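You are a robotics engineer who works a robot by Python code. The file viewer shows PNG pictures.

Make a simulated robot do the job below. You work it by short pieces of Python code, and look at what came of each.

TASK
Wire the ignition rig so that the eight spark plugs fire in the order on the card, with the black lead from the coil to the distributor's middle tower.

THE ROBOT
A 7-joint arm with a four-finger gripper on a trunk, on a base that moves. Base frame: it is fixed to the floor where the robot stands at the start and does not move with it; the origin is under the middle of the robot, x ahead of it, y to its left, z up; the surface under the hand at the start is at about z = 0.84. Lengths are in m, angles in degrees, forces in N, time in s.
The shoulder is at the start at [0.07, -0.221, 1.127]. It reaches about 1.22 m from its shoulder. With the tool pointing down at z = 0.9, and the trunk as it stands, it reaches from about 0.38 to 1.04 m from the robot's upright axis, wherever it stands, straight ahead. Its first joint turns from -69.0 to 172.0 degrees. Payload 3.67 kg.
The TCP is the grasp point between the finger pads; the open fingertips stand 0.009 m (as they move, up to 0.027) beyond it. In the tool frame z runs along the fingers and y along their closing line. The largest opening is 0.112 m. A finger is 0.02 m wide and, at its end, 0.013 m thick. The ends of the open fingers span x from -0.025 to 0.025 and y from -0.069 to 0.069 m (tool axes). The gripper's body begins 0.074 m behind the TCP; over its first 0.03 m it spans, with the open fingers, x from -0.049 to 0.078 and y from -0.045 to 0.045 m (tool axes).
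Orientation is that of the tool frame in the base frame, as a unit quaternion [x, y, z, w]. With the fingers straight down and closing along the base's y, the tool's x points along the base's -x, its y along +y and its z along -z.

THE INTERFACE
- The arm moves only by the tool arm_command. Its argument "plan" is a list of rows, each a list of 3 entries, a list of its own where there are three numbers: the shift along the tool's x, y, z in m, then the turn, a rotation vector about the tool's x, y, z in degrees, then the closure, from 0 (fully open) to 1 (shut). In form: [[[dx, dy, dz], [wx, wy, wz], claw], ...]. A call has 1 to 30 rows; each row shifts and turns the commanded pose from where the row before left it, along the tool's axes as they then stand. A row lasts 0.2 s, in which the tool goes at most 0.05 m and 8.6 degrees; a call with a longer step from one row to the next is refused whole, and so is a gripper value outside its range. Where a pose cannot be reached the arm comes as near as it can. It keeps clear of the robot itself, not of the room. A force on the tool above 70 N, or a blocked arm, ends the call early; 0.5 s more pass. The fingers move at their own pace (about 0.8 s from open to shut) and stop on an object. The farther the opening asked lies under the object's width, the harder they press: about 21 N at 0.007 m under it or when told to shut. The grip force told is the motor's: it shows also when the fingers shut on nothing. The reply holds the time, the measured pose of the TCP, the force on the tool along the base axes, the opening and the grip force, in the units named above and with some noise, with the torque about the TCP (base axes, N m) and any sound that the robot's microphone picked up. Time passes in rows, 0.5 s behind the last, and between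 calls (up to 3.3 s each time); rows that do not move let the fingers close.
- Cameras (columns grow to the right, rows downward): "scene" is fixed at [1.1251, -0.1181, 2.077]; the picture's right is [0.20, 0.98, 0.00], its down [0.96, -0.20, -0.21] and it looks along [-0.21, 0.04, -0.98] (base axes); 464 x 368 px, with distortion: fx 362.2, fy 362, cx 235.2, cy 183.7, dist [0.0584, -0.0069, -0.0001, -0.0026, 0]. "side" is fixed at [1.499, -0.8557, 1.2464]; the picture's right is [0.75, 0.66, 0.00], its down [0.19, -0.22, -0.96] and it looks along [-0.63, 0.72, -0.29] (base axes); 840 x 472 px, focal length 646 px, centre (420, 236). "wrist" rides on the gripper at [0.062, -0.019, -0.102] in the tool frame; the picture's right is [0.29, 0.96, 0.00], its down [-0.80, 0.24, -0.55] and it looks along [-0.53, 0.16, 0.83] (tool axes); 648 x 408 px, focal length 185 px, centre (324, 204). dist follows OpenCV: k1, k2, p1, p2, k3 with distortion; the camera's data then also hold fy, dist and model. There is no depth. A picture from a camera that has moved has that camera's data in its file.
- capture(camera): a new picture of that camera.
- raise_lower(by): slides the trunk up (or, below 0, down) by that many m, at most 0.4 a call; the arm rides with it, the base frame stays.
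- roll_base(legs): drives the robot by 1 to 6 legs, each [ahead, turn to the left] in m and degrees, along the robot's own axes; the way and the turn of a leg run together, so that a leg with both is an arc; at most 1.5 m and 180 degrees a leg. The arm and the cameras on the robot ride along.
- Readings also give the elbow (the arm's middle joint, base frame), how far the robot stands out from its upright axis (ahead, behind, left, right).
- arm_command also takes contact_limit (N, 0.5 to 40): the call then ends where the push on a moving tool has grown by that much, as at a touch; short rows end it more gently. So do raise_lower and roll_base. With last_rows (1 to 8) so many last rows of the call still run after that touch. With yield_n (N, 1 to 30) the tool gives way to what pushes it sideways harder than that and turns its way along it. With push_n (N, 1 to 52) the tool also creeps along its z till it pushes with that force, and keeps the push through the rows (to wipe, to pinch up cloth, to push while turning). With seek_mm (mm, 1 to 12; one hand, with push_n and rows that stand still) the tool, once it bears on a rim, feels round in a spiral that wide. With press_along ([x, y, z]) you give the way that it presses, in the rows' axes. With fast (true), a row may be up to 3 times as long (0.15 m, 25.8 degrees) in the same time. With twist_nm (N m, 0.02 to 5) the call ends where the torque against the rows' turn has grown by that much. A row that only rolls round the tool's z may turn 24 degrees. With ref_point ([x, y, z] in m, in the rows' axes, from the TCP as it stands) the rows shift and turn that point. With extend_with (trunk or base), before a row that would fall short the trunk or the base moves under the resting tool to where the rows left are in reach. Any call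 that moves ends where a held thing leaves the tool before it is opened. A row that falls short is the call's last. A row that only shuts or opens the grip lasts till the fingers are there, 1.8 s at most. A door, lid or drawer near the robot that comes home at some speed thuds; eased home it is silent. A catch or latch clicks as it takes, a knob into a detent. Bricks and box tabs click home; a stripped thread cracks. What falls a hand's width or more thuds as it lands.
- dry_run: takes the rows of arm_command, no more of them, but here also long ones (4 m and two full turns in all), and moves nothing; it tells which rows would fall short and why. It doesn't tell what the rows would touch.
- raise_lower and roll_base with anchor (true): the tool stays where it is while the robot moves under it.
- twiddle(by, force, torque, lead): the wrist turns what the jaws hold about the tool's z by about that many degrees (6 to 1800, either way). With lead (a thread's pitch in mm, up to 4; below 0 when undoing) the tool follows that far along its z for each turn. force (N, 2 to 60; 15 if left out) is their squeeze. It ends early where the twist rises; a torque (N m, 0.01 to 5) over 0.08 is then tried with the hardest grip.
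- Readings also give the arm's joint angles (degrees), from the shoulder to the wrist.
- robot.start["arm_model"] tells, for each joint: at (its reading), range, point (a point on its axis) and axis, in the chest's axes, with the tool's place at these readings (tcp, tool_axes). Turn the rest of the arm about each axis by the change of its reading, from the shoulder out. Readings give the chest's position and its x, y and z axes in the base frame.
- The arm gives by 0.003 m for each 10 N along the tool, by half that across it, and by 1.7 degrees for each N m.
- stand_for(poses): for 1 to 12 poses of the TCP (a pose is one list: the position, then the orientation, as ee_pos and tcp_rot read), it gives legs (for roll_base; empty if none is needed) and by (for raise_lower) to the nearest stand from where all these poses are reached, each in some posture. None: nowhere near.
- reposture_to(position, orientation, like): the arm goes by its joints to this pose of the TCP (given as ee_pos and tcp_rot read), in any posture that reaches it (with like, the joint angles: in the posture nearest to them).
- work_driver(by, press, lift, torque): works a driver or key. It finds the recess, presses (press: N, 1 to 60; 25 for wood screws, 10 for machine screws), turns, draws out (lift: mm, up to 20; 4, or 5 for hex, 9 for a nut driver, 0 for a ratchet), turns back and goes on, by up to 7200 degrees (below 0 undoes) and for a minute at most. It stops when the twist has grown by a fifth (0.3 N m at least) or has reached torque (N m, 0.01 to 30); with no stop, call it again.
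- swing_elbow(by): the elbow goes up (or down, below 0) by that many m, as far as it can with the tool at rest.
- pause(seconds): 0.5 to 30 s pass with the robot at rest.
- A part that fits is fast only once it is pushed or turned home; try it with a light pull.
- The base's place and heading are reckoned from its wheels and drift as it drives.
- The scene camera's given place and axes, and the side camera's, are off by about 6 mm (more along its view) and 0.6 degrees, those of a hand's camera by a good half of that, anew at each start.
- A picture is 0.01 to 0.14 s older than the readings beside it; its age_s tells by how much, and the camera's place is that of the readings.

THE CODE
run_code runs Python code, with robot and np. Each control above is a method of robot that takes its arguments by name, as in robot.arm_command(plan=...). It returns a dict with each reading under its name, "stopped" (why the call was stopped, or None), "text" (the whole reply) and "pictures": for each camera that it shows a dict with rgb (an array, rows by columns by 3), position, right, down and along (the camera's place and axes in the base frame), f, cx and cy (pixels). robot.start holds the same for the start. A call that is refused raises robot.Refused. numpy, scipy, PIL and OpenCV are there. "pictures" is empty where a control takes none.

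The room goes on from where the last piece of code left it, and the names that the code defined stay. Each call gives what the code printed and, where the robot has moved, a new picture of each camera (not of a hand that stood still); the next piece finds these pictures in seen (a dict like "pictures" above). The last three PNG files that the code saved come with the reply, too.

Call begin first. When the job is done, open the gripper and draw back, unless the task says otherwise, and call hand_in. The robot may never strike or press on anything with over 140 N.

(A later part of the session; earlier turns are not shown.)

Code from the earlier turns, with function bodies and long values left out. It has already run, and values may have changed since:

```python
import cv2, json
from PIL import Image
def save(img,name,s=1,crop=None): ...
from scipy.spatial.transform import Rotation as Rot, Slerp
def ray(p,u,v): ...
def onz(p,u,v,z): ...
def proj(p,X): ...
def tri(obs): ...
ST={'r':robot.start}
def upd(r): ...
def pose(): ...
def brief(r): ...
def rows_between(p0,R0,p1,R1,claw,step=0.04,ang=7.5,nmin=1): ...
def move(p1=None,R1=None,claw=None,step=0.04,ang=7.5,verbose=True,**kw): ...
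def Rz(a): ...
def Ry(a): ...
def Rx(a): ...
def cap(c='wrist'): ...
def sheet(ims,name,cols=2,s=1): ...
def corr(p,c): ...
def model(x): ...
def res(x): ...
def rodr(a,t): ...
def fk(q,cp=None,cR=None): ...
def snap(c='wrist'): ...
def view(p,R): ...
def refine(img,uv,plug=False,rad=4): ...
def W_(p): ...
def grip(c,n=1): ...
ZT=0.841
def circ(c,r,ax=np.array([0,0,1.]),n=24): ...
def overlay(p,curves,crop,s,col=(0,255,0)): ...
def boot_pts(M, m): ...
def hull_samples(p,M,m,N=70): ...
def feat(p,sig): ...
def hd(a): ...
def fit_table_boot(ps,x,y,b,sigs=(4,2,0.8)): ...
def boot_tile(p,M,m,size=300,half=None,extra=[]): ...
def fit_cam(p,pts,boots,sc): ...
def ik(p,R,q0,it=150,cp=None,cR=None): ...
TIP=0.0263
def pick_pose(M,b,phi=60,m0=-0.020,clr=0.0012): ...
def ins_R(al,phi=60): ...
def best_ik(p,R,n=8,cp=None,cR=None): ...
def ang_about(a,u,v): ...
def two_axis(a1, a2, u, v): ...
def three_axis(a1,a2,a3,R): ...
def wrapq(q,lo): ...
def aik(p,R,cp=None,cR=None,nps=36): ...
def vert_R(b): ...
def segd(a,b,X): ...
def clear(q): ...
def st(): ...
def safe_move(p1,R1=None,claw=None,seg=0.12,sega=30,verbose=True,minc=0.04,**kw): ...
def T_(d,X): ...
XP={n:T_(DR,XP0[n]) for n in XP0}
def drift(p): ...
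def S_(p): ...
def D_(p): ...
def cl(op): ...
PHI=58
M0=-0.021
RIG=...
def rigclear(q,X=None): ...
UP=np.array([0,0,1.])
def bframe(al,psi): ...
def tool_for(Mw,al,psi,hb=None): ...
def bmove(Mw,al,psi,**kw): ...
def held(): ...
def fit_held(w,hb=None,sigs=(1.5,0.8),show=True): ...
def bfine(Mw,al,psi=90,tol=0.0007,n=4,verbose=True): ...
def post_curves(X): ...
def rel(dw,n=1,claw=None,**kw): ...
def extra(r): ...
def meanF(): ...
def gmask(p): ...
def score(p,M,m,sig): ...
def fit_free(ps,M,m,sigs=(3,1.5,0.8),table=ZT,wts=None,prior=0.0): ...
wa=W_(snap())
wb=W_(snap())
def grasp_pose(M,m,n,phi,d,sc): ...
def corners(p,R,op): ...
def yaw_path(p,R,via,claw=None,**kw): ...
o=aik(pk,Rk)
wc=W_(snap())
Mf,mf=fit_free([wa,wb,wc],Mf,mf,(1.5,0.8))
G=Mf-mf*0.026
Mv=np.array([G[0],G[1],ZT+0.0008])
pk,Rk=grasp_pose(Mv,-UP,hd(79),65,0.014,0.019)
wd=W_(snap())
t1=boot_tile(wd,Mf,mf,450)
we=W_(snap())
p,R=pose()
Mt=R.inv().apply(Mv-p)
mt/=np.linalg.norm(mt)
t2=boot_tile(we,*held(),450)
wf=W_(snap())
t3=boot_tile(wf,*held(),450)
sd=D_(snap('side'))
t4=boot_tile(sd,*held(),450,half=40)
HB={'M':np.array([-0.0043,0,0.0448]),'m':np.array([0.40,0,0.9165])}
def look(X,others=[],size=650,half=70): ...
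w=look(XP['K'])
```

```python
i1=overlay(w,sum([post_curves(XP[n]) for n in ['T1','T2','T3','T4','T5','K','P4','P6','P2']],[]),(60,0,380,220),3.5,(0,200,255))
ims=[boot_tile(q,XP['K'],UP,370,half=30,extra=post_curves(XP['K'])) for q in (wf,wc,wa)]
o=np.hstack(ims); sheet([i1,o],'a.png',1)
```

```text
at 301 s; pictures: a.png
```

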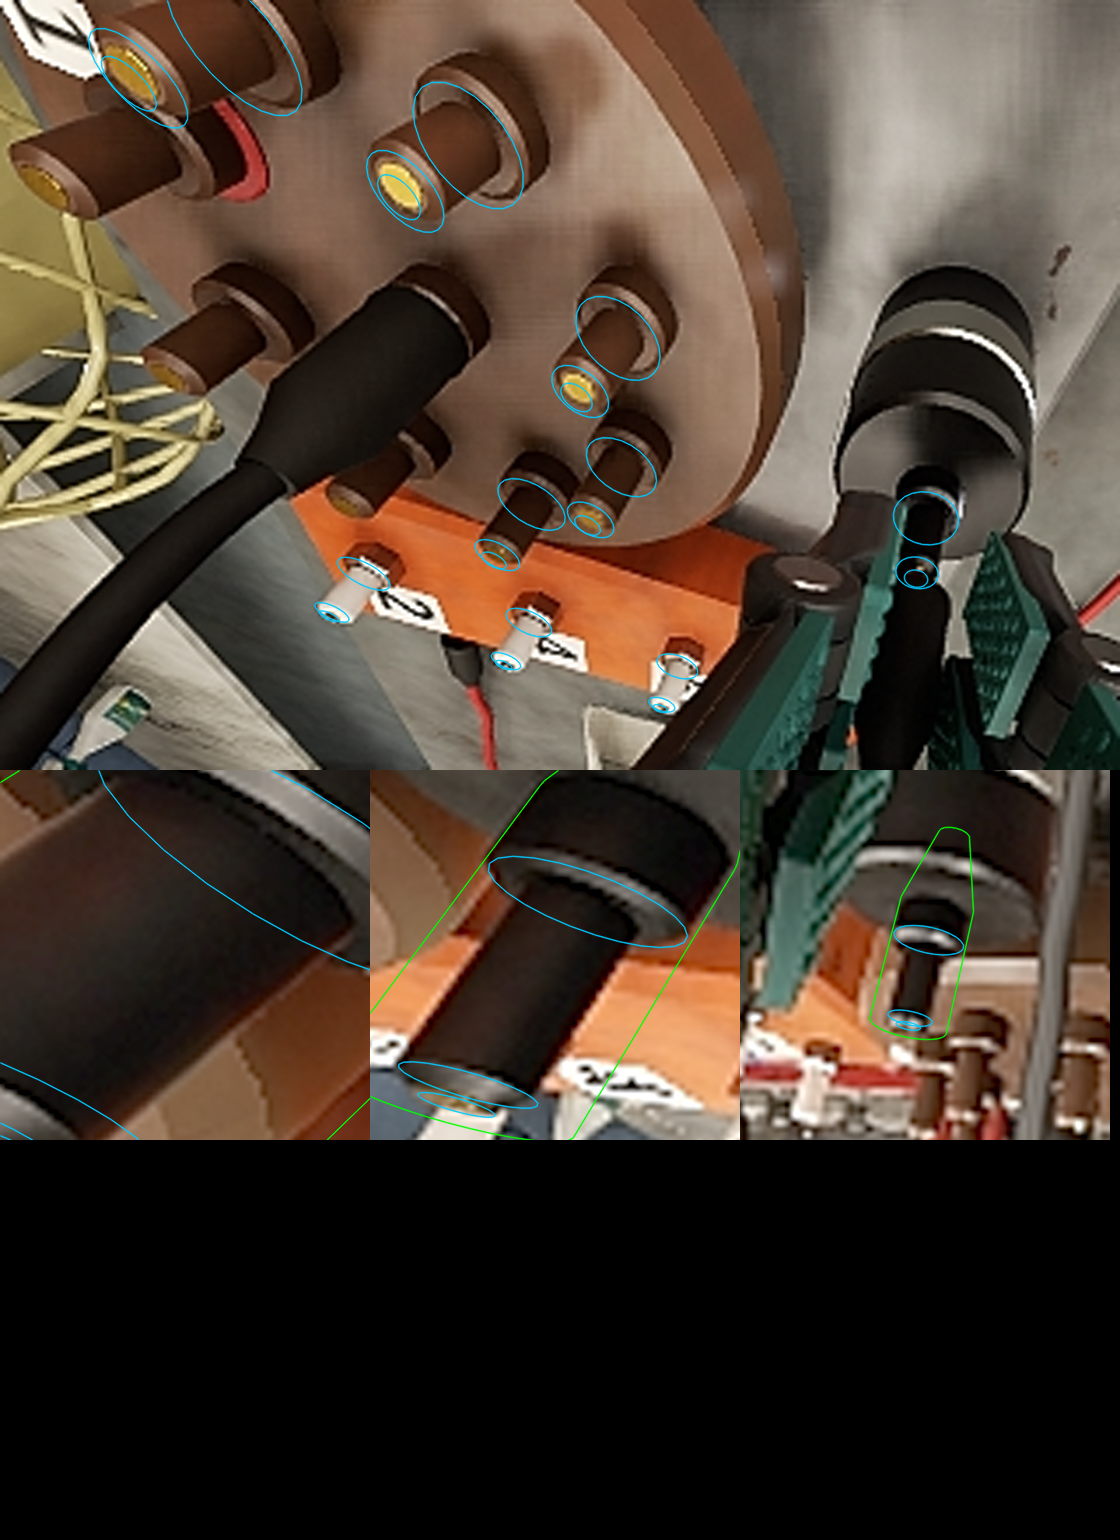

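```python
def insert(X,al,log=True):
    """from a few mm above the tip: returns True when snapped"""
    snapped=False; heard=[]
    def show(r,F):
        if log: print(np.round((held()[0]-X)*1000,1),np.round(F,1),r['wrist_torque'],r['opening'],[e[:40] for e in extra(r)])
    F0=meanF(); lat=np.zeros(3)
    for i in range(30):
        dep=X[2]-held()[0][2]
        if dep<0: 
            e=X-held()[0]; lat=np.array([e[0],e[1],0])*0.5
        st_=0.003 if dep<0.016 else 0.002
        r=rel(lat+[0,0,-st_],1,contact_limit=14)
        heard+=[e for e in extra(r) if 'heard' in e]
        r2=upd(robot.pause(seconds=0.5)); heard+=[e for e in extra(r2) if 'heard' in e]; F=np.array(r2.get('mean force',r2['ft_force']))-F0
        show(r,F); dep=X[2]-held()[0][2]
        snapped=any('snap' in h for h in heard)
        Fl=np.array([F[0],F[1],0]); lat=Fl*0.00015 if np.linalg.norm(Fl)>2 else np.zeros(3)
        lat*=min(1,0.001/max(np.linalg.norm(lat),1e-9))
        if snapped and F[2]>14: break
        if dep<0.012 and F[2]>9: print('blocked early'); break
        if F[2]>28: print('high force'); break
    print('snapped',snapped,heard); return snapped
def relieve(X,pull=2.0):
    hs=[]
    for i in range(10):
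        F=meanF()
        if F[2]<-pull: break
        r=rel([0,0,max(0.001,(F[2]+1)*0.00022)],1); hs+=extra(r)
    dep=X[2]-held()[0][2]; print('pull',np.round(F,1),'depth',round(dep*1000,1),hs)
    rel([0,0,-0.0008]); return dep
HB['M']=np.array([-0.0039,0.0012,0.045])
X=XP['K']+hd(95)*0.0015+pose()[1].apply([0,0.0006,0])-[0,0,0.0005]
ok=insert(X,95)
w=look(X)
```

```text
[ 0.6 -0.9  4.2] [ 0.1 -0.1  0.1] [0.01, -0.01, 0.0] 0.0182 []
[-0.1  1.1  1.2] [0.1 0.3 0.3] [0.03, -0.01, 0.02] 0.0182 []
[-0.5 -1.8 -0.3] [0.  0.  0.2] [-0.02, 0.03, 0.03] 0.0182 []
[ 0.4 -0.3 -3.7] [-0.5  0.8 -0.1] [-0.07, 0.03, -0.01] 0.0182 []
[ 0.3 -1.  -6.7] [-1.6  0.3  1.3] [-0.04, 0.1, 0.02] 0.0182 []
[ 0.3 -0.6 -8.5] [-2.9  1.   4.7] [-0.05, 0.15, -0.07] 0.0182 []
[ -0.5  -0.9 -12.3] [-2.   0.5  3.3] [-0.07, 0.1, -0.06] 0.0182 []
[  0.3  -1.  -13.5] [-1.4  0.1  4.8] [-0.17, 0.04, -0.04] 0.0182 []
[ -0.   -1.2 -16.3] [-0.9  1.5  8.4] [-0.11, 0.04, -0.02] 0.0182 []
[ -1.8  -1.8 -16.2] [-3.2  1.8 11.6] [-0.16, 0.05, -0.03] 0.0182 []
[ -1.8  -1.9 -16.5] [-2.1  1.4 12.4] [-0.22, 0.04, -0.03] 0.0182 []
[  0.5  -1.4 -20.2] [-0.   1.   9.5] [-0.2, -0.08, 0.0] 0.0182 ['heard: snap']
[ -1.1  -1.2 -21.3] [ 0.4  1.9 12. ] [-0.2, -0.07, 0.07] 0.0182 []
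[ -1.1  -1.2 -21.4] [-0.1  1.3 17.2] [-0.35, -0.09, -0.02] 0.0182 []
snapped True ['heard: snap']
at 318 s; pictures: scene, wrist, side, a.png
```

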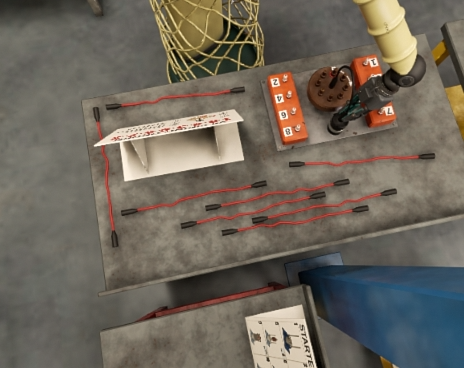

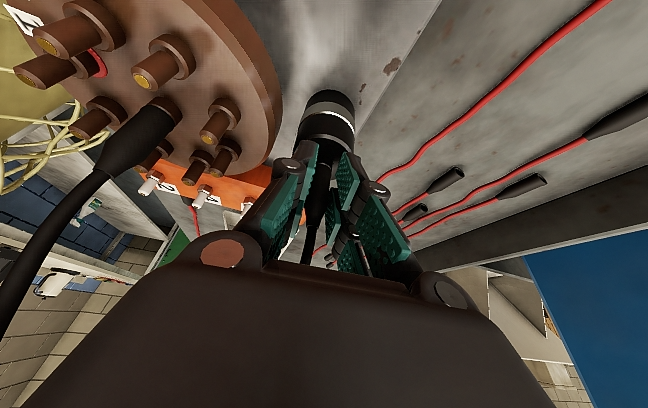

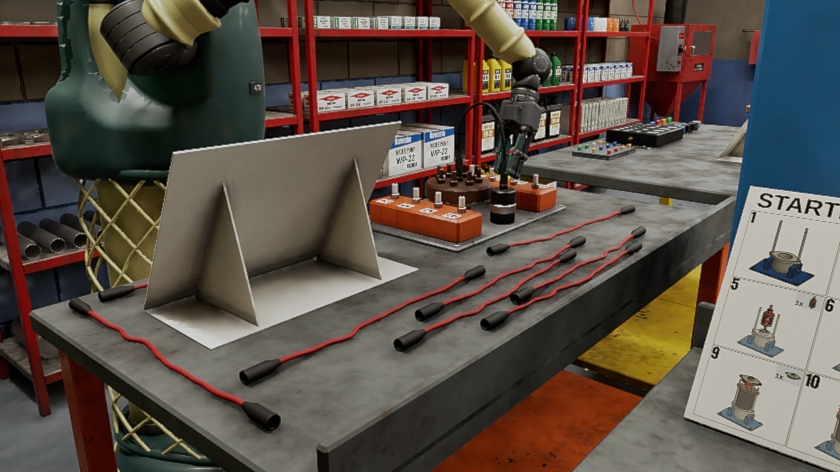

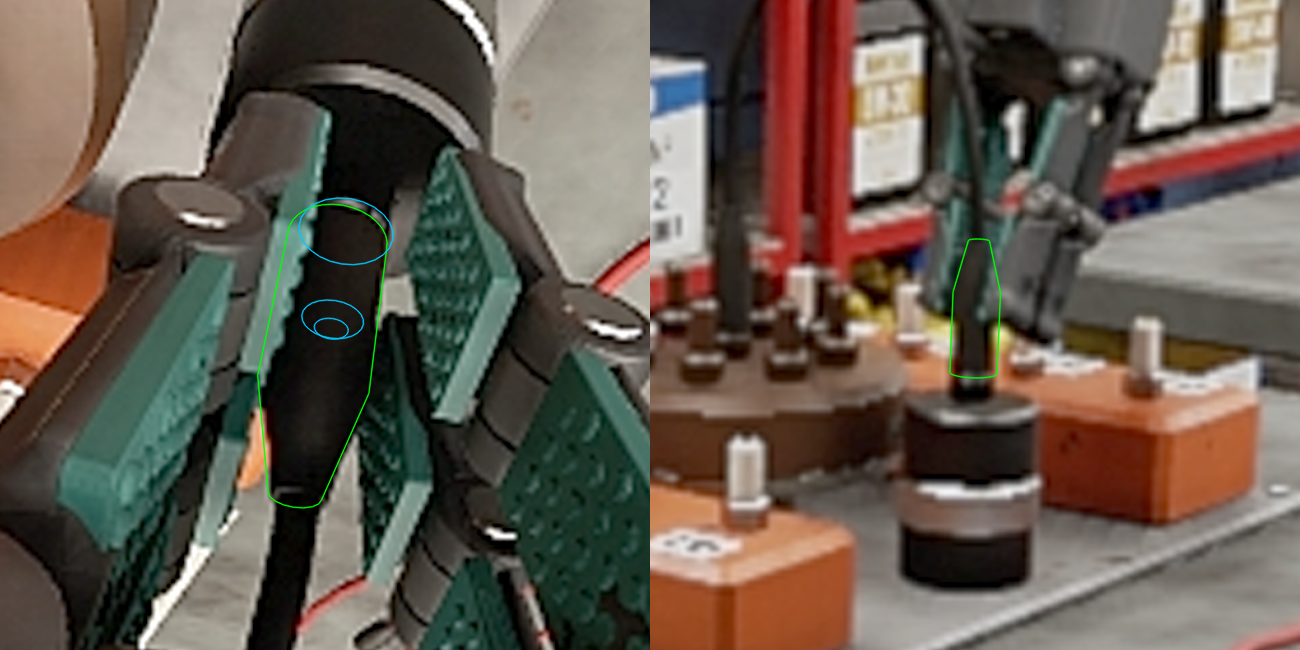

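```python
def release(al,op=0.026,back=0.07):
    grip(cl(op),2)
    p,R=pose()
    r=move(p+hd(al)*0.016+[0,0,0.016],R,step=0.006,contact_limit=5,verbose=False)
    if r['stopped']: print(r['text']); raise RuntimeError('touch on retreat')
    p,R=pose()
    r=move(p+(hd(al)*0.75+UP*0.66)*back,R,step=0.012,contact_limit=5)
    if r['stopped']: print(r['text']); raise RuntimeError('touch on retreat')
def seated(ns):
    w=W_(snap()); h=D_(snap('side')); t=[]
    for n in ns: t+=[boot_tile(w,XP[n]-[0,0,0.0225],-UP,500,half=60),boot_tile(h,XP[n]-[0,0,0.0225],-UP,500,half=70)]
    sheet(t,'s.png',2)
relieve(X); release(95); seated(['K'])
```

```text
pull [ 2.1  0.4 -2.2] depth 21.3 []
t=324.1 pos=[0.732, 0.3406, 0.9777] F=[-0.6, 0.9, -0.1] T=[0.02, -0.02, -0.02] op=0.0255 gf=0.1 stop=None
t=328.6 pos=[0.7252, 0.4102, 1.0382] F=[1.3, -0.6, -1.2] T=[0.02, 0.03, -0.02] op=0.0255 gf=0.2 stop=None err [-2.5  0.8 -1.7] 0.0
at 330 s; pictures: scene, wrist, side, s.png
```

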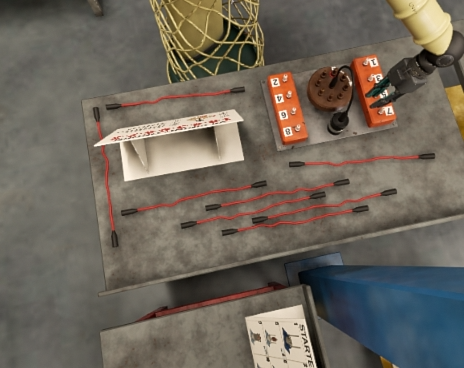

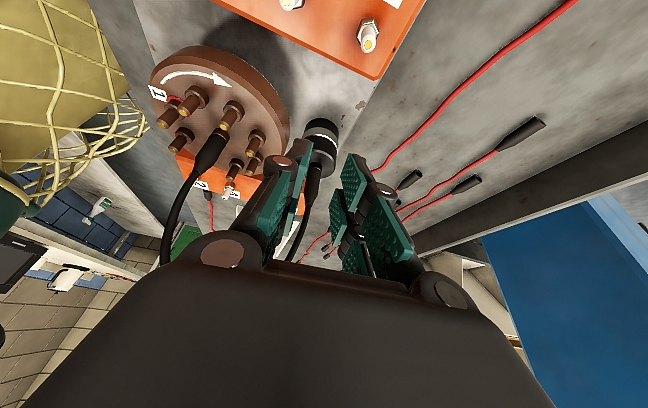

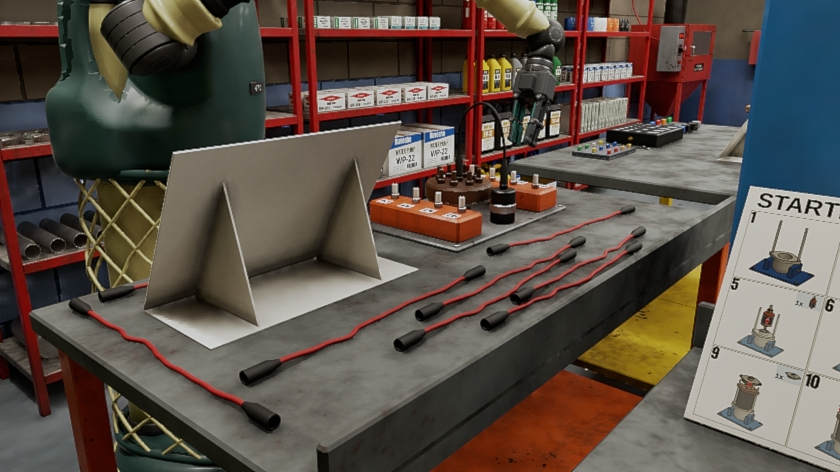

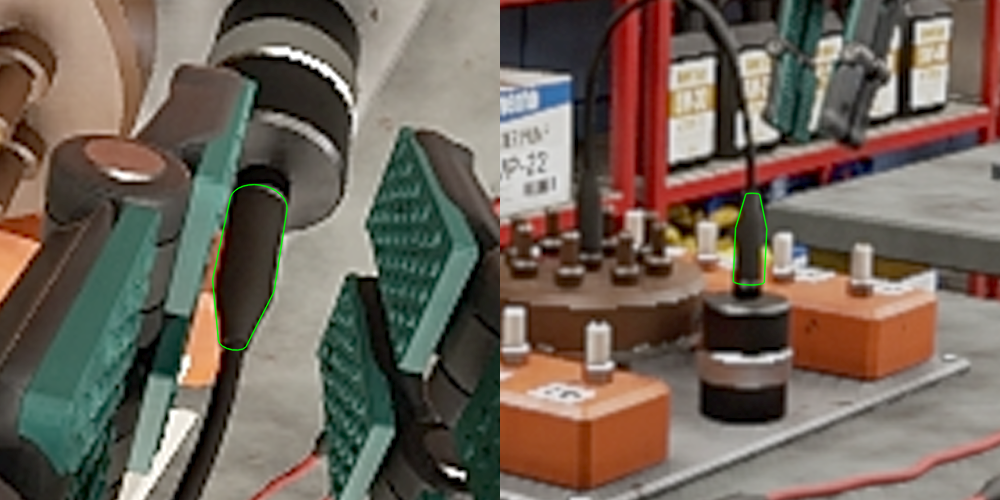

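```python
ARCH=[]
def add_arch(a,b,L=0.40):
    A=XP[a]+[0,0,0.031]; B_=XP[b]+[0,0,0.031]; t=np.linspace(0,1,30)[:,None]; best=None
    for h in np.linspace(0.05,0.4,71):
        c=(1-t)**3*A+3*t*(1-t)**2*(A+UP*h)+3*t*t*(1-t)*(B_+UP*h)+t**3*B_; l=np.linalg.norm(np.diff(c,axis=0),axis=1).sum()
        if best is None or abs(l-L)<best[0]: best=(abs(l-L),c)
    ARCH.append(best[1]); print('apex',best[1][:,2].max())
add_arch('C','K',0.30)
def obst(): return np.vstack([RIG]+ARCH)
def armclear(q):
    p,R,pts,_=fk(q); X=obst()
    return min(segd(pts[1],pts[3],X)-0.06,segd(pts[3],pts[5],X)-0.047,segd(pts[5],p-R[:,2]*0.12,X)-0.045)
def st():
    r=ST['r']; print('q',r['joint angles'],'elbow',r['elbow'],'card',round(clear(r['joint angles']),3),'rig',round(armclear(r['joint angles']),3),'chest z',r['chest position'][2])
def scene_fit(x,y,b):
    s=S_(snap('scene')); return fit_table_boot([s],x,y,b,(1.5,0.8))
def pick_hover(M,b,h=0.10,phi=None):
    pk,Rk=pick_pose(M,b,phi or PHI,M0)
    safe_move(pk+[0,0,h],Rk,claw=cl(0.034)); w=W_(snap()); M2,b2,sc=fit_table_boot([w],M[0],M[1],b); print('hover fit',M2,round(b2,1),round(sc,2))
    pk,Rk=pick_pose(M2,b2,phi or PHI,M0); q,e,_=ik(pk,Rk,ST['r']['joint angles']); print('at pick: q',np.round(q),'e',round(e,4),'card',round(clear(q),3),'rig',round(armclear(q),3))
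    sheet([boot_tile(w,M2,hd(b2),400)],'a.png',1); return M2,b2
M,b,sc=scene_fit(0.911,0.628,81); print(M,b,sc)
safe_move([0.82,0.48,1.10],ins_R(85,75))
M,b=pick_hover(M,b,0.12); st()
```

```text
apex 1.114481954068999
[0.9091 0.6269 0.8505] 81.72437114611182 0.5842926174648451
t=331.9 pos=[0.8196, 0.479, 1.1008] F=[0.8, 0.0, -0.3] T=[0.01, 0.04, -0.04] op=0.0255 gf=0.0 stop=None err [-0.4 -1.   0.8] q [113.4, -15.4, 16.9, 39.0, -18.7, -86.5, 146.5] clr 0.343
t=336.2 pos=[0.9055, 0.5963, 0.9959] F=[-0.3, 0.0, -0.3] T=[0.02, 0.0, -0.01] op=0.0336 gf=0.1 stop=None err [ 0.7 -0.9 -1.4] q [96.0, 8.8, 55.3, 52.8, -7.5, -19.0, 116.0] clr 0.119
hover fit [0.9088 0.6237 0.8505] 81.4 0.69
at pick: q [ 85.   7.  60.  46.  -9. -19. 108.] e 0.0 card 0.061 rig 0.029
q [96.0, 8.8, 55.3, 52.8, -7.5, -19.0, 116.0] elbow [0.6451, 0.0213, 1.277] card 0.119 rig 0.076 chest z 1.2444
at 337 s; pictures: scene, wrist, side, a.png
```

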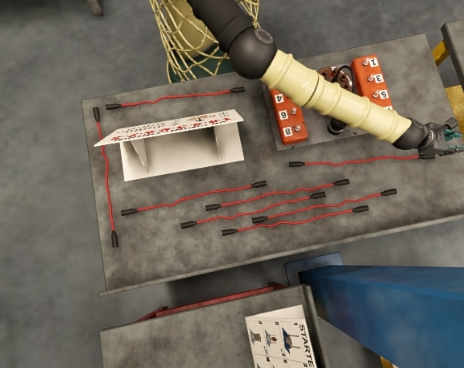

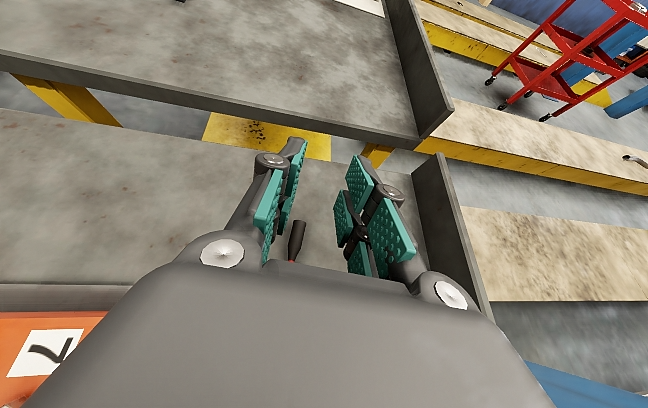

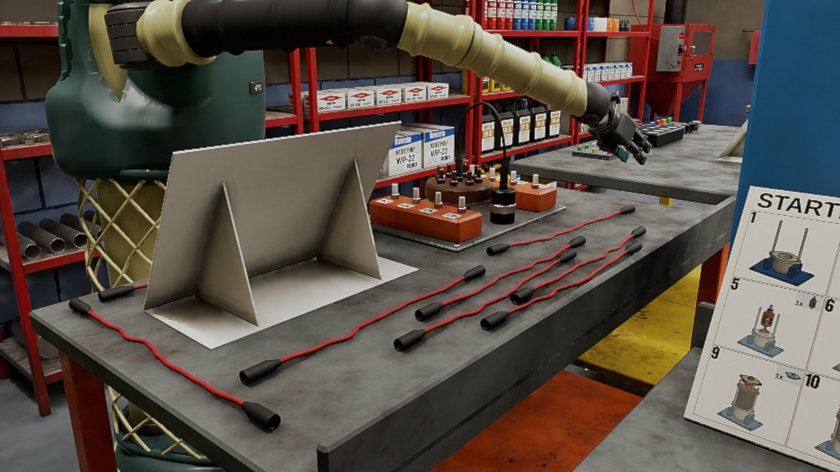

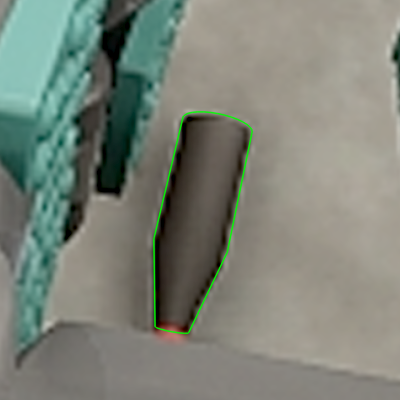

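```python
def safe_move(p1,R1=None,claw=None,seg=0.12,sega=30,verbose=True,minc=0.04,**kw):
    p0,R0=pose(); p1=np.array(p1,float); R1=R0 if R1 is None else R1
    n=max(1,int(np.ceil(np.linalg.norm(p1-p0)/seg)),int(np.ceil(np.degrees((R0.inv()*R1).magnitude())/sega)))
    sl=Slerp([0,1],Rot.concatenate([R0,R1]))
    for i in range(1,n+1):
        p=p0+(p1-p0)*i/n; R=sl(i/n)
        q,e,pts=ik(p,R,ST['r']['joint angles'],40)
        fore=segd(pts[3],pts[5],obst())-0.047
        if clear(q)<minc+0.035 or fore<0.04:
            upd(robot.swing_elbow(by=0.15)); q,e,pts=ik(p,R,ST['r']['joint angles'],40); fore=segd(pts[3],pts[5],obst())-0.047
        if clear(q)<minc: raise RuntimeError(f'card clearance {clear(q):.3f}')
        if fore<0.0 or min(rigclear(q))<0.012: raise RuntimeError(f'rig clearance {fore:.3f} {rigclear(q)}')
        r=move(p,R,claw,verbose=False,**kw)
        pp,RR=pose()
        if r['stopped'] or np.linalg.norm(pp-p)>0.012 or np.degrees((RR.inv()*R).magnitude())>4:
            print(r['text']); raise RuntimeError('move fell short')
    if verbose: print(f"t={r['t']} pos={r['ee_pos']} F={r['ft_force']} op={r['opening']}",'err',np.round((pp-p1)*1000,1),'q',np.round(r['joint angles']).astype(int),'card',round(clear(r['joint angles']),2),'rig',round(armclear(r['joint angles']),2),extra(r) or '')
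    return r
def pick_flat(M,b,phi=None,op=0.034):
    global HB
    phi=phi or PHI
    pk,Rk=pick_pose(M,b,phi,M0)
    safe_move(pk+[0,0,0.026],Rk,claw=cl(op))
    w2=W_(snap()); M,b,sc=fit_table_boot([w2],M[0],M[1],b,(2,0.8)); print(M,round(b,1),round(sc,2))
    pk,Rk=pick_pose(M,b,phi,M0,0.0015)
    move(pk+[0,0,0.008],Rk,step=0.006,contact_limit=4)
    r=move(pk,Rk,step=0.003,contact_limit=3.5)
    p,R=pose(); h=(p+R.apply([-0.025,0,TIP]))[2]-ZT; print('corner',round(h*1000,1))
    if h>0.0025 and not r['stopped']:
        r=rel([0,0,0.001-h],contact_limit=3.5); p,R=pose(); h=(p+R.apply([-0.025,0,TIP]))[2]-ZT; print('corner',round(h*1000,1))
    w3=W_(snap()); M3,b3,sc=fit_table_boot([w3],M[0],M[1],b,(1.5,0.8)); p,R=pose(); print('in tool',R.inv().apply(M3-p),R.inv().apply(hd(b3)),round(sc,2))
    if h>0.0035: sheet([boot_tile(w3,M3,hd(b3),450,half=80)],'a.png',1); raise RuntimeError('too high')
    grip(1.0,2); upd(robot.pause(seconds=0.5))
    p,R=pose(); Mt=R.inv().apply(M3-p); mt=R.inv().apply(hd(b3)); Mt[1]=0.0003; mt[1]=0; mt/=np.linalg.norm(mt); HB={'M':Mt,'m':mt}; print(HB)
    safe_move(p+[0,0,0.06],R,step=0.02)
    w5=W_(snap()); w5['maskg']=1; fit_held(w5)
    sheet([boot_tile(w3,M3,hd(b3),450),boot_tile(w5,*held(),450)],'a.png',2)
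    return b3
upd(robot.swing_elbow(by=0.15)); st()
b=pick_flat(M,b)
```

```text
q [107.1, -10.6, 5.7, 52.5, 81.3, -34.7, 72.1] elbow [0.5598, 0.146, 1.3637] card 0.247 rig 0.071 chest z 1.2478
t=341.1 pos=[0.9061, 0.5941, 0.9062] F=[0.3, -0.3, 0.0] op=0.0336 err [1.8 0.1 2.9] q [100 -10   6  48  83 -33  67] card 0.21 rig 0.01 
[0.9083 0.625  0.8505] 81.2 0.51
t=343.0 pos=[0.9024, 0.5935, 0.8838] F=[1.2, 0.4, 0.3] T=[-0.03, -0.01, 0.02] op=0.0336 gf=0.0 stop=None err [-1.3 -1.8 -1.8] 0.28
t=344.6 pos=[0.9033, 0.5956, 0.8773] F=[-0.2, -0.4, 0.4] T=[0.03, -0.01, 0.0] op=0.0336 gf=0.2 stop=None err [-0.4  0.3 -0.3] 0.32
corner 1.2
in tool [-0.007   0.0003  0.0394] [0.5257 0.015  0.8505] 0.36
t=345.9 pos=[0.9036, 0.5956, 0.8778] F=[-0.2, 0.0, -0.4] T=[-0.02, 0.04, -0.03] op=0.0178 gf=21.5 stop=None
{'M': array([-0.0075,  0.0003,  0.0397]), 'm': array([0.5257, 0.    , 0.8506])}
t=348.7 pos=[0.9017, 0.5972, 0.9396] F=[-0.2, 0.1, 0.8] op=0.0178 err [-1.9  1.6  1.8] q [102 -10   6  50  83 -33  68] card 0.22 rig 0.03 
held fit [-1.2891  0.5098 -0.2861  0.3908 -0.08  ] [-0.0087  0.0008  0.0393] [ 0.5315 -0.0014  0.847 ] 0.47
at 349 s; pictures: scene, wrist, side, a.png
```

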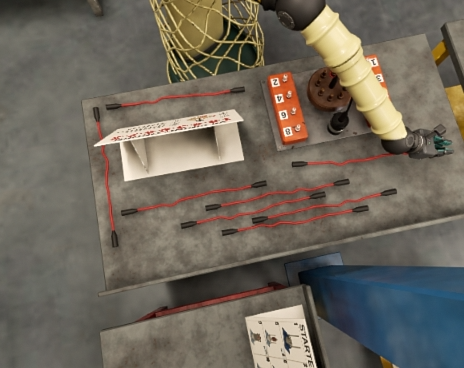

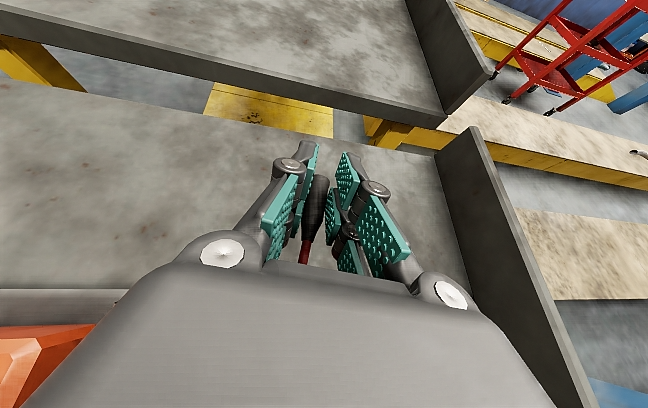

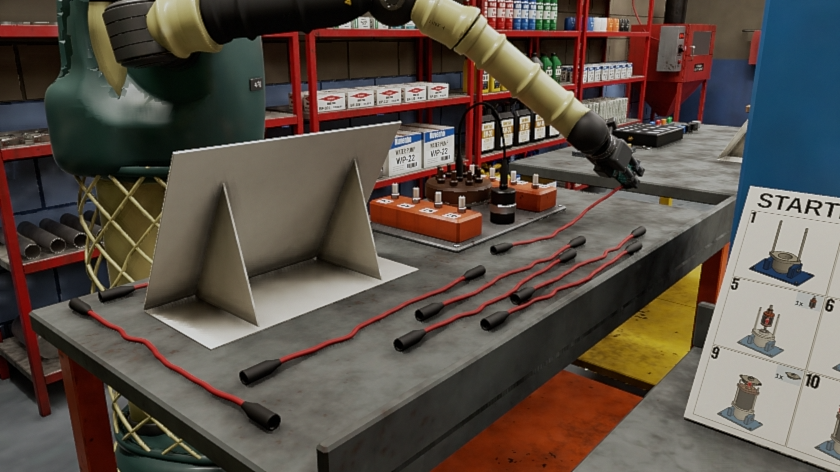

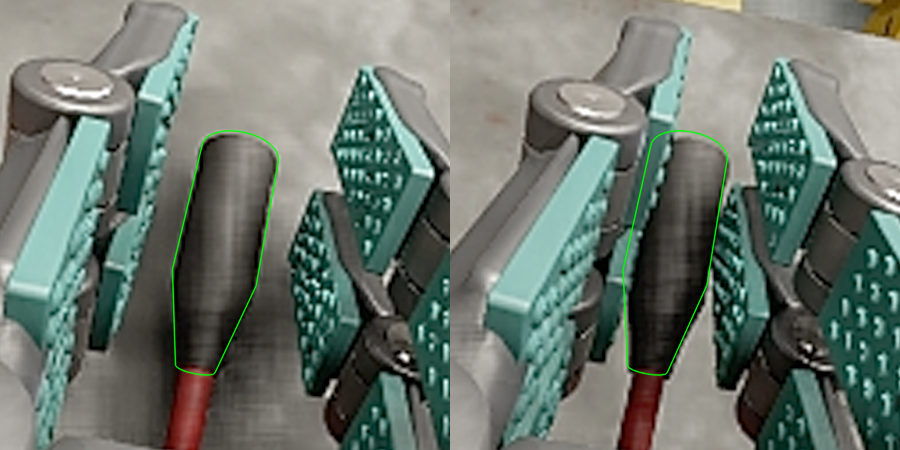

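```python
HB={'M':np.array([-0.0085,0.0006,0.0394]),'m':np.array([0.528,0,0.849])}
bmove([0.90,0.55,1.03],82,15,step=0.02)
bmove([0.88,0.44,1.13],84,40,step=0.02)
bmove([0.87,0.35,1.18],88,68,step=0.02)
bmove([0.79,0.25,1.18],125,70,step=0.015,ang=4)
bmove([0.71,0.135,1.17],160,70,step=0.015,ang=4)
upd(robot.pause(seconds=3))
def views(name='v.png',sc=(200,20,464,260),sd=(330,20,720,340)):
    a=S_(snap('scene')); b=D_(snap('side'))
    ia=cv2.resize(np.ascontiguousarray(a['rgb'][sc[1]:sc[3],sc[0]:sc[2]]),None,fx=3,fy=3,interpolation=cv2.INTER_CUBIC)
    ib=cv2.resize(np.ascontiguousarray(b['rgb'][sd[1]:sd[3],sd[0]:sd[2]]),None,fx=2.25,fy=2.25,interpolation=cv2.INTER_CUBIC)
    h=max(ia.shape[0],ib.shape[0]); o=np.zeros((h,ia.shape[1]+ib.shape[1],3),np.uint8); o[:ia.shape[0],:ia.shape[1]]=ia; o[:ib.shape[0],ia.shape[1]:]=ib
    Image.fromarray(o).save(name)
    global VW; VW=(a,b,sc,sd,ia.shape[1])
def vtri(pa,pb):
    a,b,sc,sd,w=VW; return tri([(a,pa[0]/3+sc[0],pa[1]/3+sc[1]),(b,(pb[0]-w)/2.25+sd[0],pb[1]/2.25+sd[1])])
views()
```

```text
t=351.6 pos=[0.8937, 0.5295, 1.0649] F=[-0.7, -0.4, -1.1] op=0.0178 err [-2.8 -0.1  0.3] q [118 -14  -2  62  64 -40  92] card 0.31 rig 0.15 
t=354.5 pos=[0.8806, 0.4355, 1.1698] F=[0.5, 1.1, -0.2] op=0.0178 err [ 1.6 -0.4 -0.3] q [128 -14  -5  61  31 -58 118] card 0.38 rig 0.22 
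t=356.1 pos=[0.8663, 0.3683, 1.2182] F=[0.3, 0.1, -1.2] op=0.0178 err [-3.6  3.2  0.8] q [128 -14  -2  54   2 -79 128] card 0.4 rig 0.25 
t=359.4 pos=[0.7796, 0.2638, 1.2147] F=[0.0, 0.1, -0.5] op=0.0178 err [-0.5  0.7 -2.1] q [146 -10   6  87  -8 -58  96] card 0.29 rig 0.19 
t=363.3 pos=[0.6948, 0.1405, 1.2067] F=[-0.2, 0.5, -0.1] op=0.0178 err [ 0.4  0.4 -0.1] q [159   3  10 114 -24 -42  72] card 0.19 rig 0.22
at 367 s; pictures: scene, wrist, side, v.png
```

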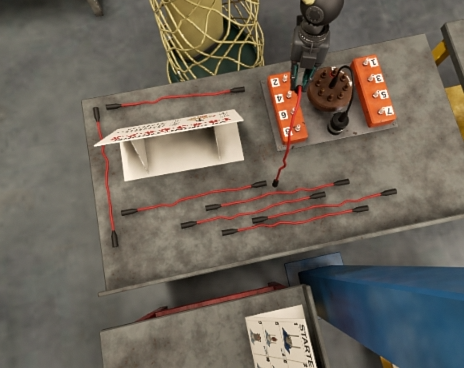

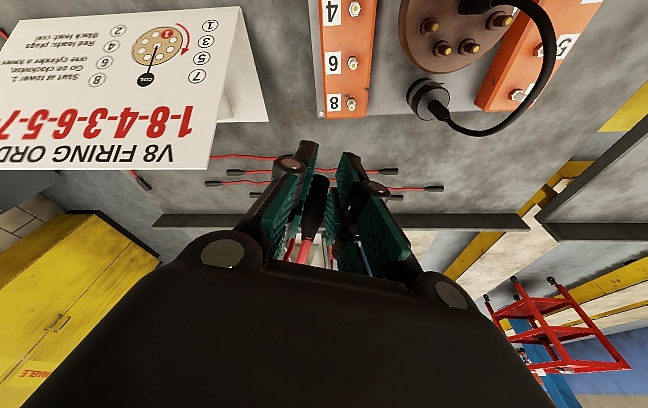

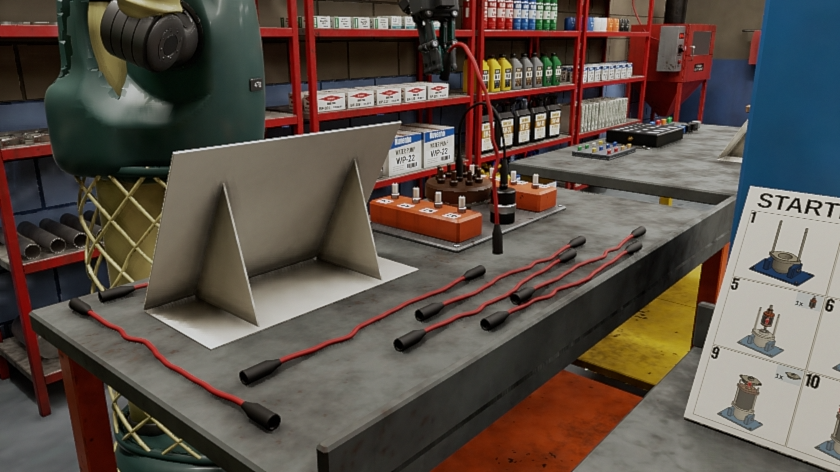

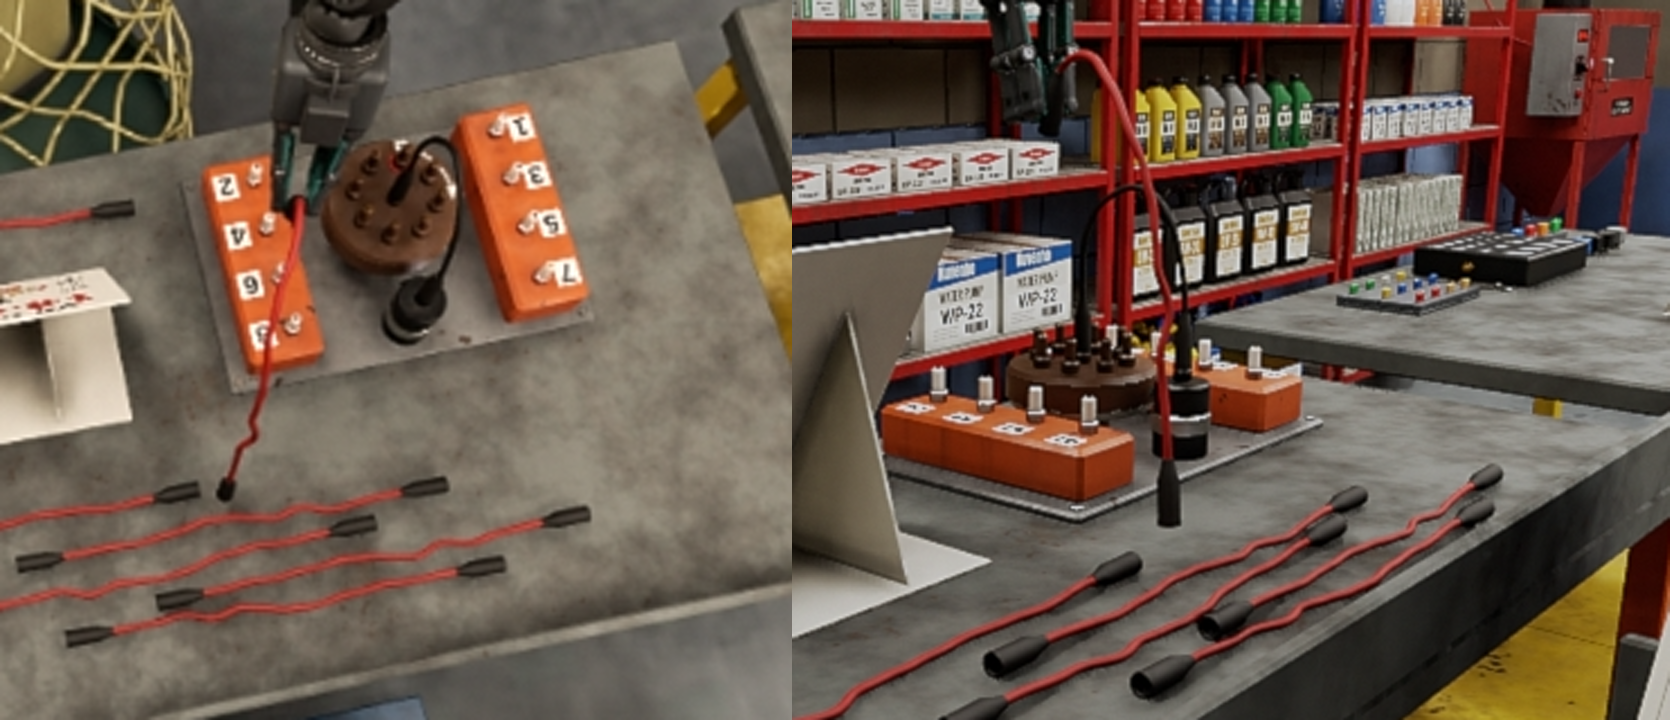

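```python
print(vtri((224,497),(1169,522)),held()[0]); print('black apex',vtri((445,145),(1135,187)))
bmove([0.705,0.14,1.11],160,70,step=0.012)
bmove([0.66,0.155,1.05],150,76,step=0.012)
bmove(XP['P4']+[0.01,0,0.05],135,85,step=0.012)
bmove(XP['P4']+[0,0,0.02],132,90,step=0.012)
bfine(XP['P4']+[0,0,0.008],132,tol=0.001,n=2)
w=look(XP['P4'],['P2','P6']); fit_held(w); views()
```

```text
(array([0.897 , 0.0532, 0.8836]), [0.0013, 0.0013]) [0.7105 0.1353 1.1701]
black apex (array([0.6569, 0.3184, 1.1086]), [0.0118, 0.0118])
t=369.7 pos=[0.6895, 0.1457, 1.1451] F=[0.2, -0.1, -0.7] op=0.0178 err [ 0.1  0.6 -1.7] q [155   0   9 116 -24 -35  74] card 0.16 rig 0.18 
t=371.5 pos=[0.6442, 0.1652, 1.0877] F=[0.8, 0.4, 0.1] op=0.0178 err [2.  0.6 2.8] q [153 -13   8 120 -20 -26  88] card 0.17 rig 0.12 
t=375.1 pos=[0.5942, 0.1915, 1.0153] F=[-0.6, 0.1, 0.0] op=0.0178 err [-1.8  0.1 -0.6] q [143  -8  22 120 -58 -40 145] card 0.22 rig 0.08 
t=376.2 pos=[0.5845, 0.1941, 0.984] F=[-0.1, -0.6, -0.5] op=0.0178 err [-0.7 -0.2  0.4] q [140 -15  21 119 -58 -41 152] card 0.22 rig 0.07 
fine 1 [ 2.4  2.1 -2. ] [ 0.002  -0.0001 -0.9998]
held fit [-1.8384 -1.8768  0.264  -5.4013  0.5332] [-0.0124 -0.001   0.0408] [0.4458 0.0093 0.8951] 0.48
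at 381 s; pictures: scene, wrist, side, a.png, v.png
```

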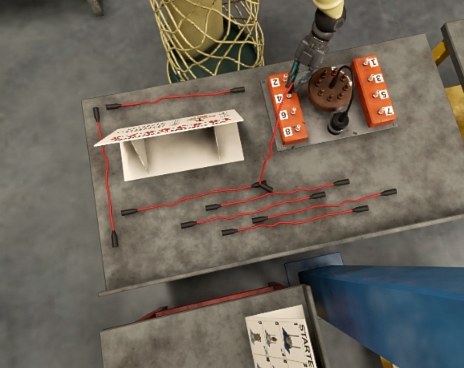

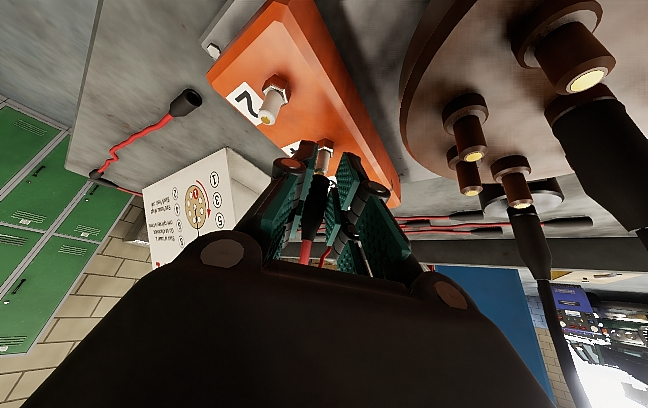

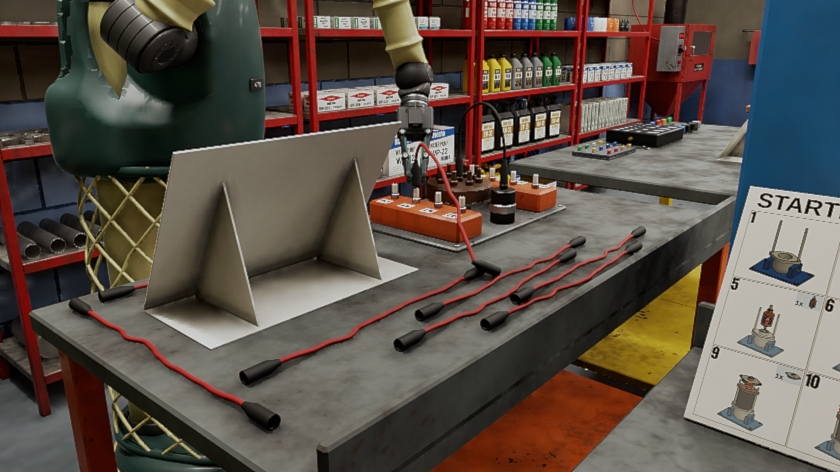

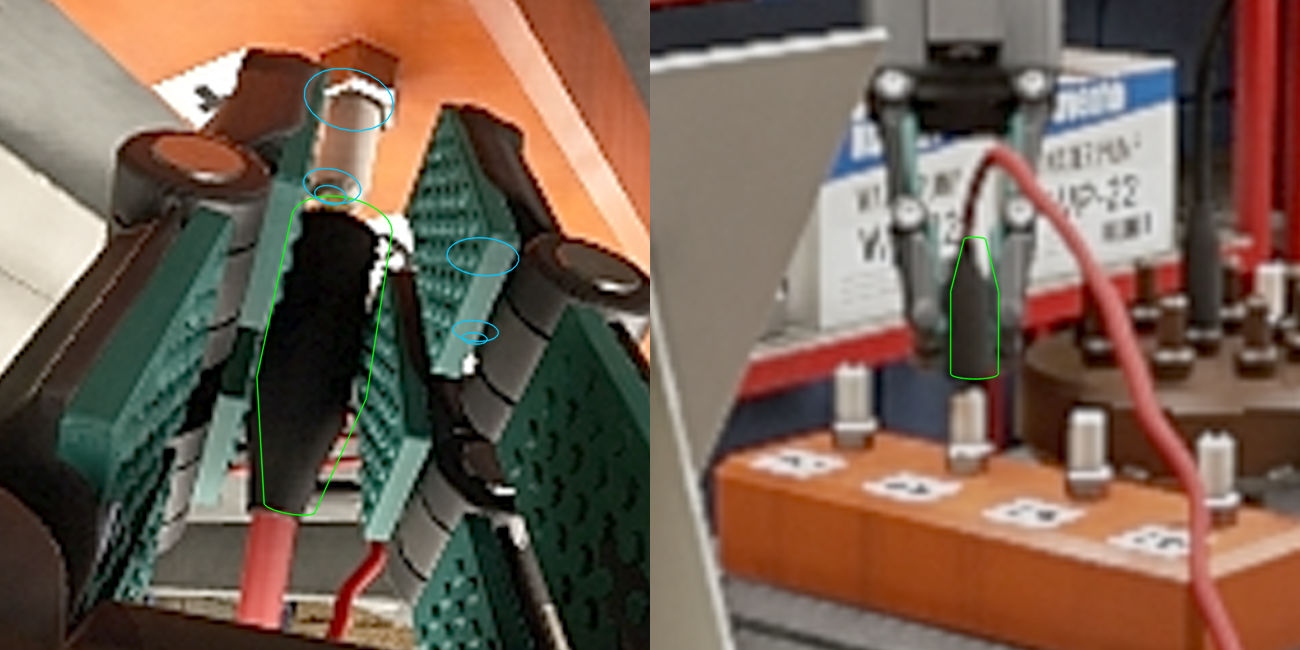

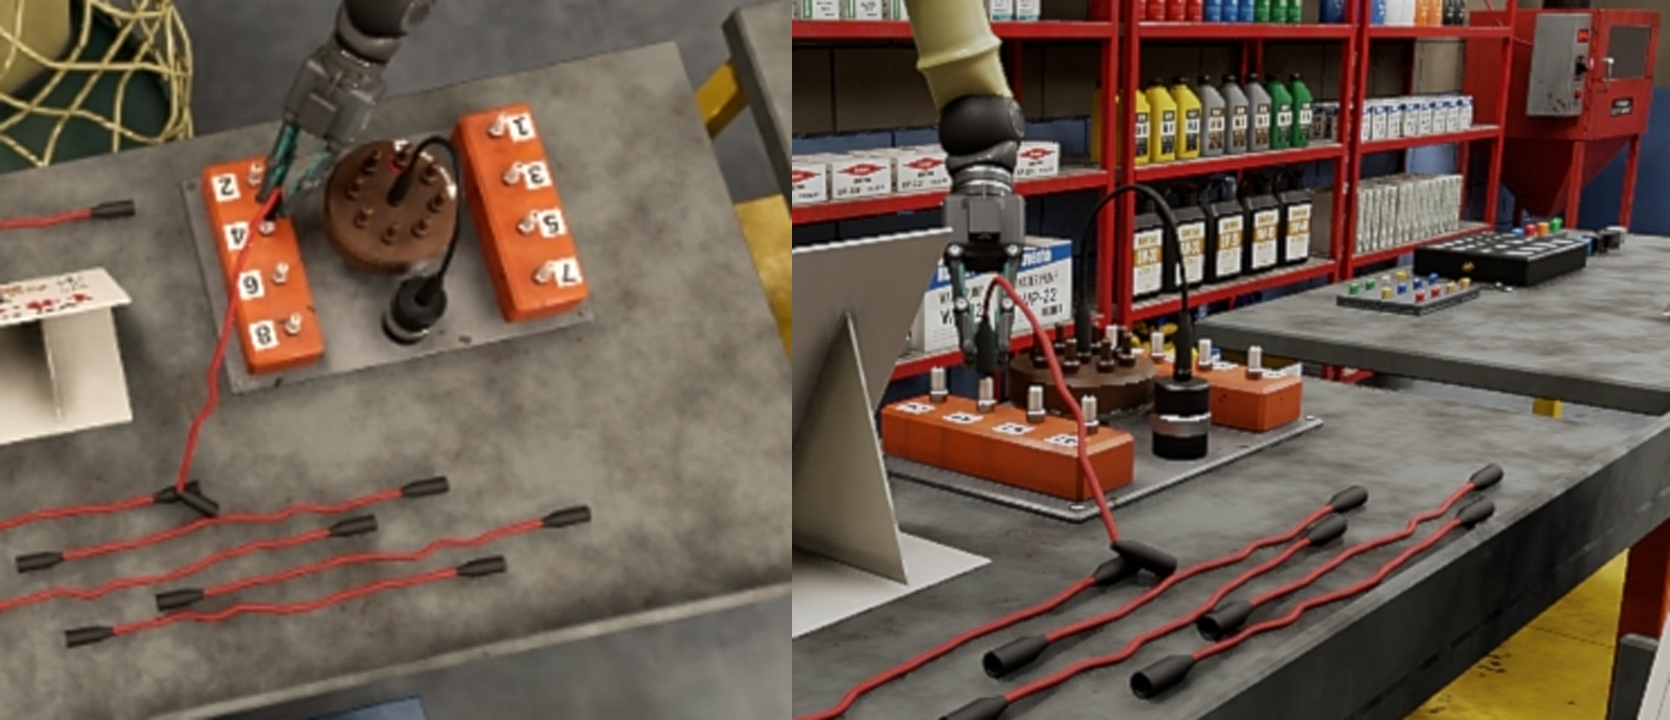

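```python
bmove(XP['P4']+[-0.015,-0.03,0.03],132,90,step=0.012)
w=W_(snap()); w['maskg']=1; Mf,mf=fit_held(w)
sheet([boot_tile(w,*held(),600),boot_tile(w,w['tp']+w['tR'].apply(Mf),w['tR'].apply(mf),600)],'a.png')
```

```text
t=381.8 pos=[0.5691, 0.1625, 0.9929] F=[0.2, -0.7, 0.3] op=0.0178 err [-1.1 -1.8 -0.7] q [142 -12  22 124 -62 -42 156] card 0.21 rig 0.1 
held fit [-0.674   1.0603  0.7381 -3.7579  0.7692] [-0.0106  0.002   0.041 ] [0.4713 0.0134 0.8819] 0.49
at 382 s; pictures: scene, wrist, side, a.png
```

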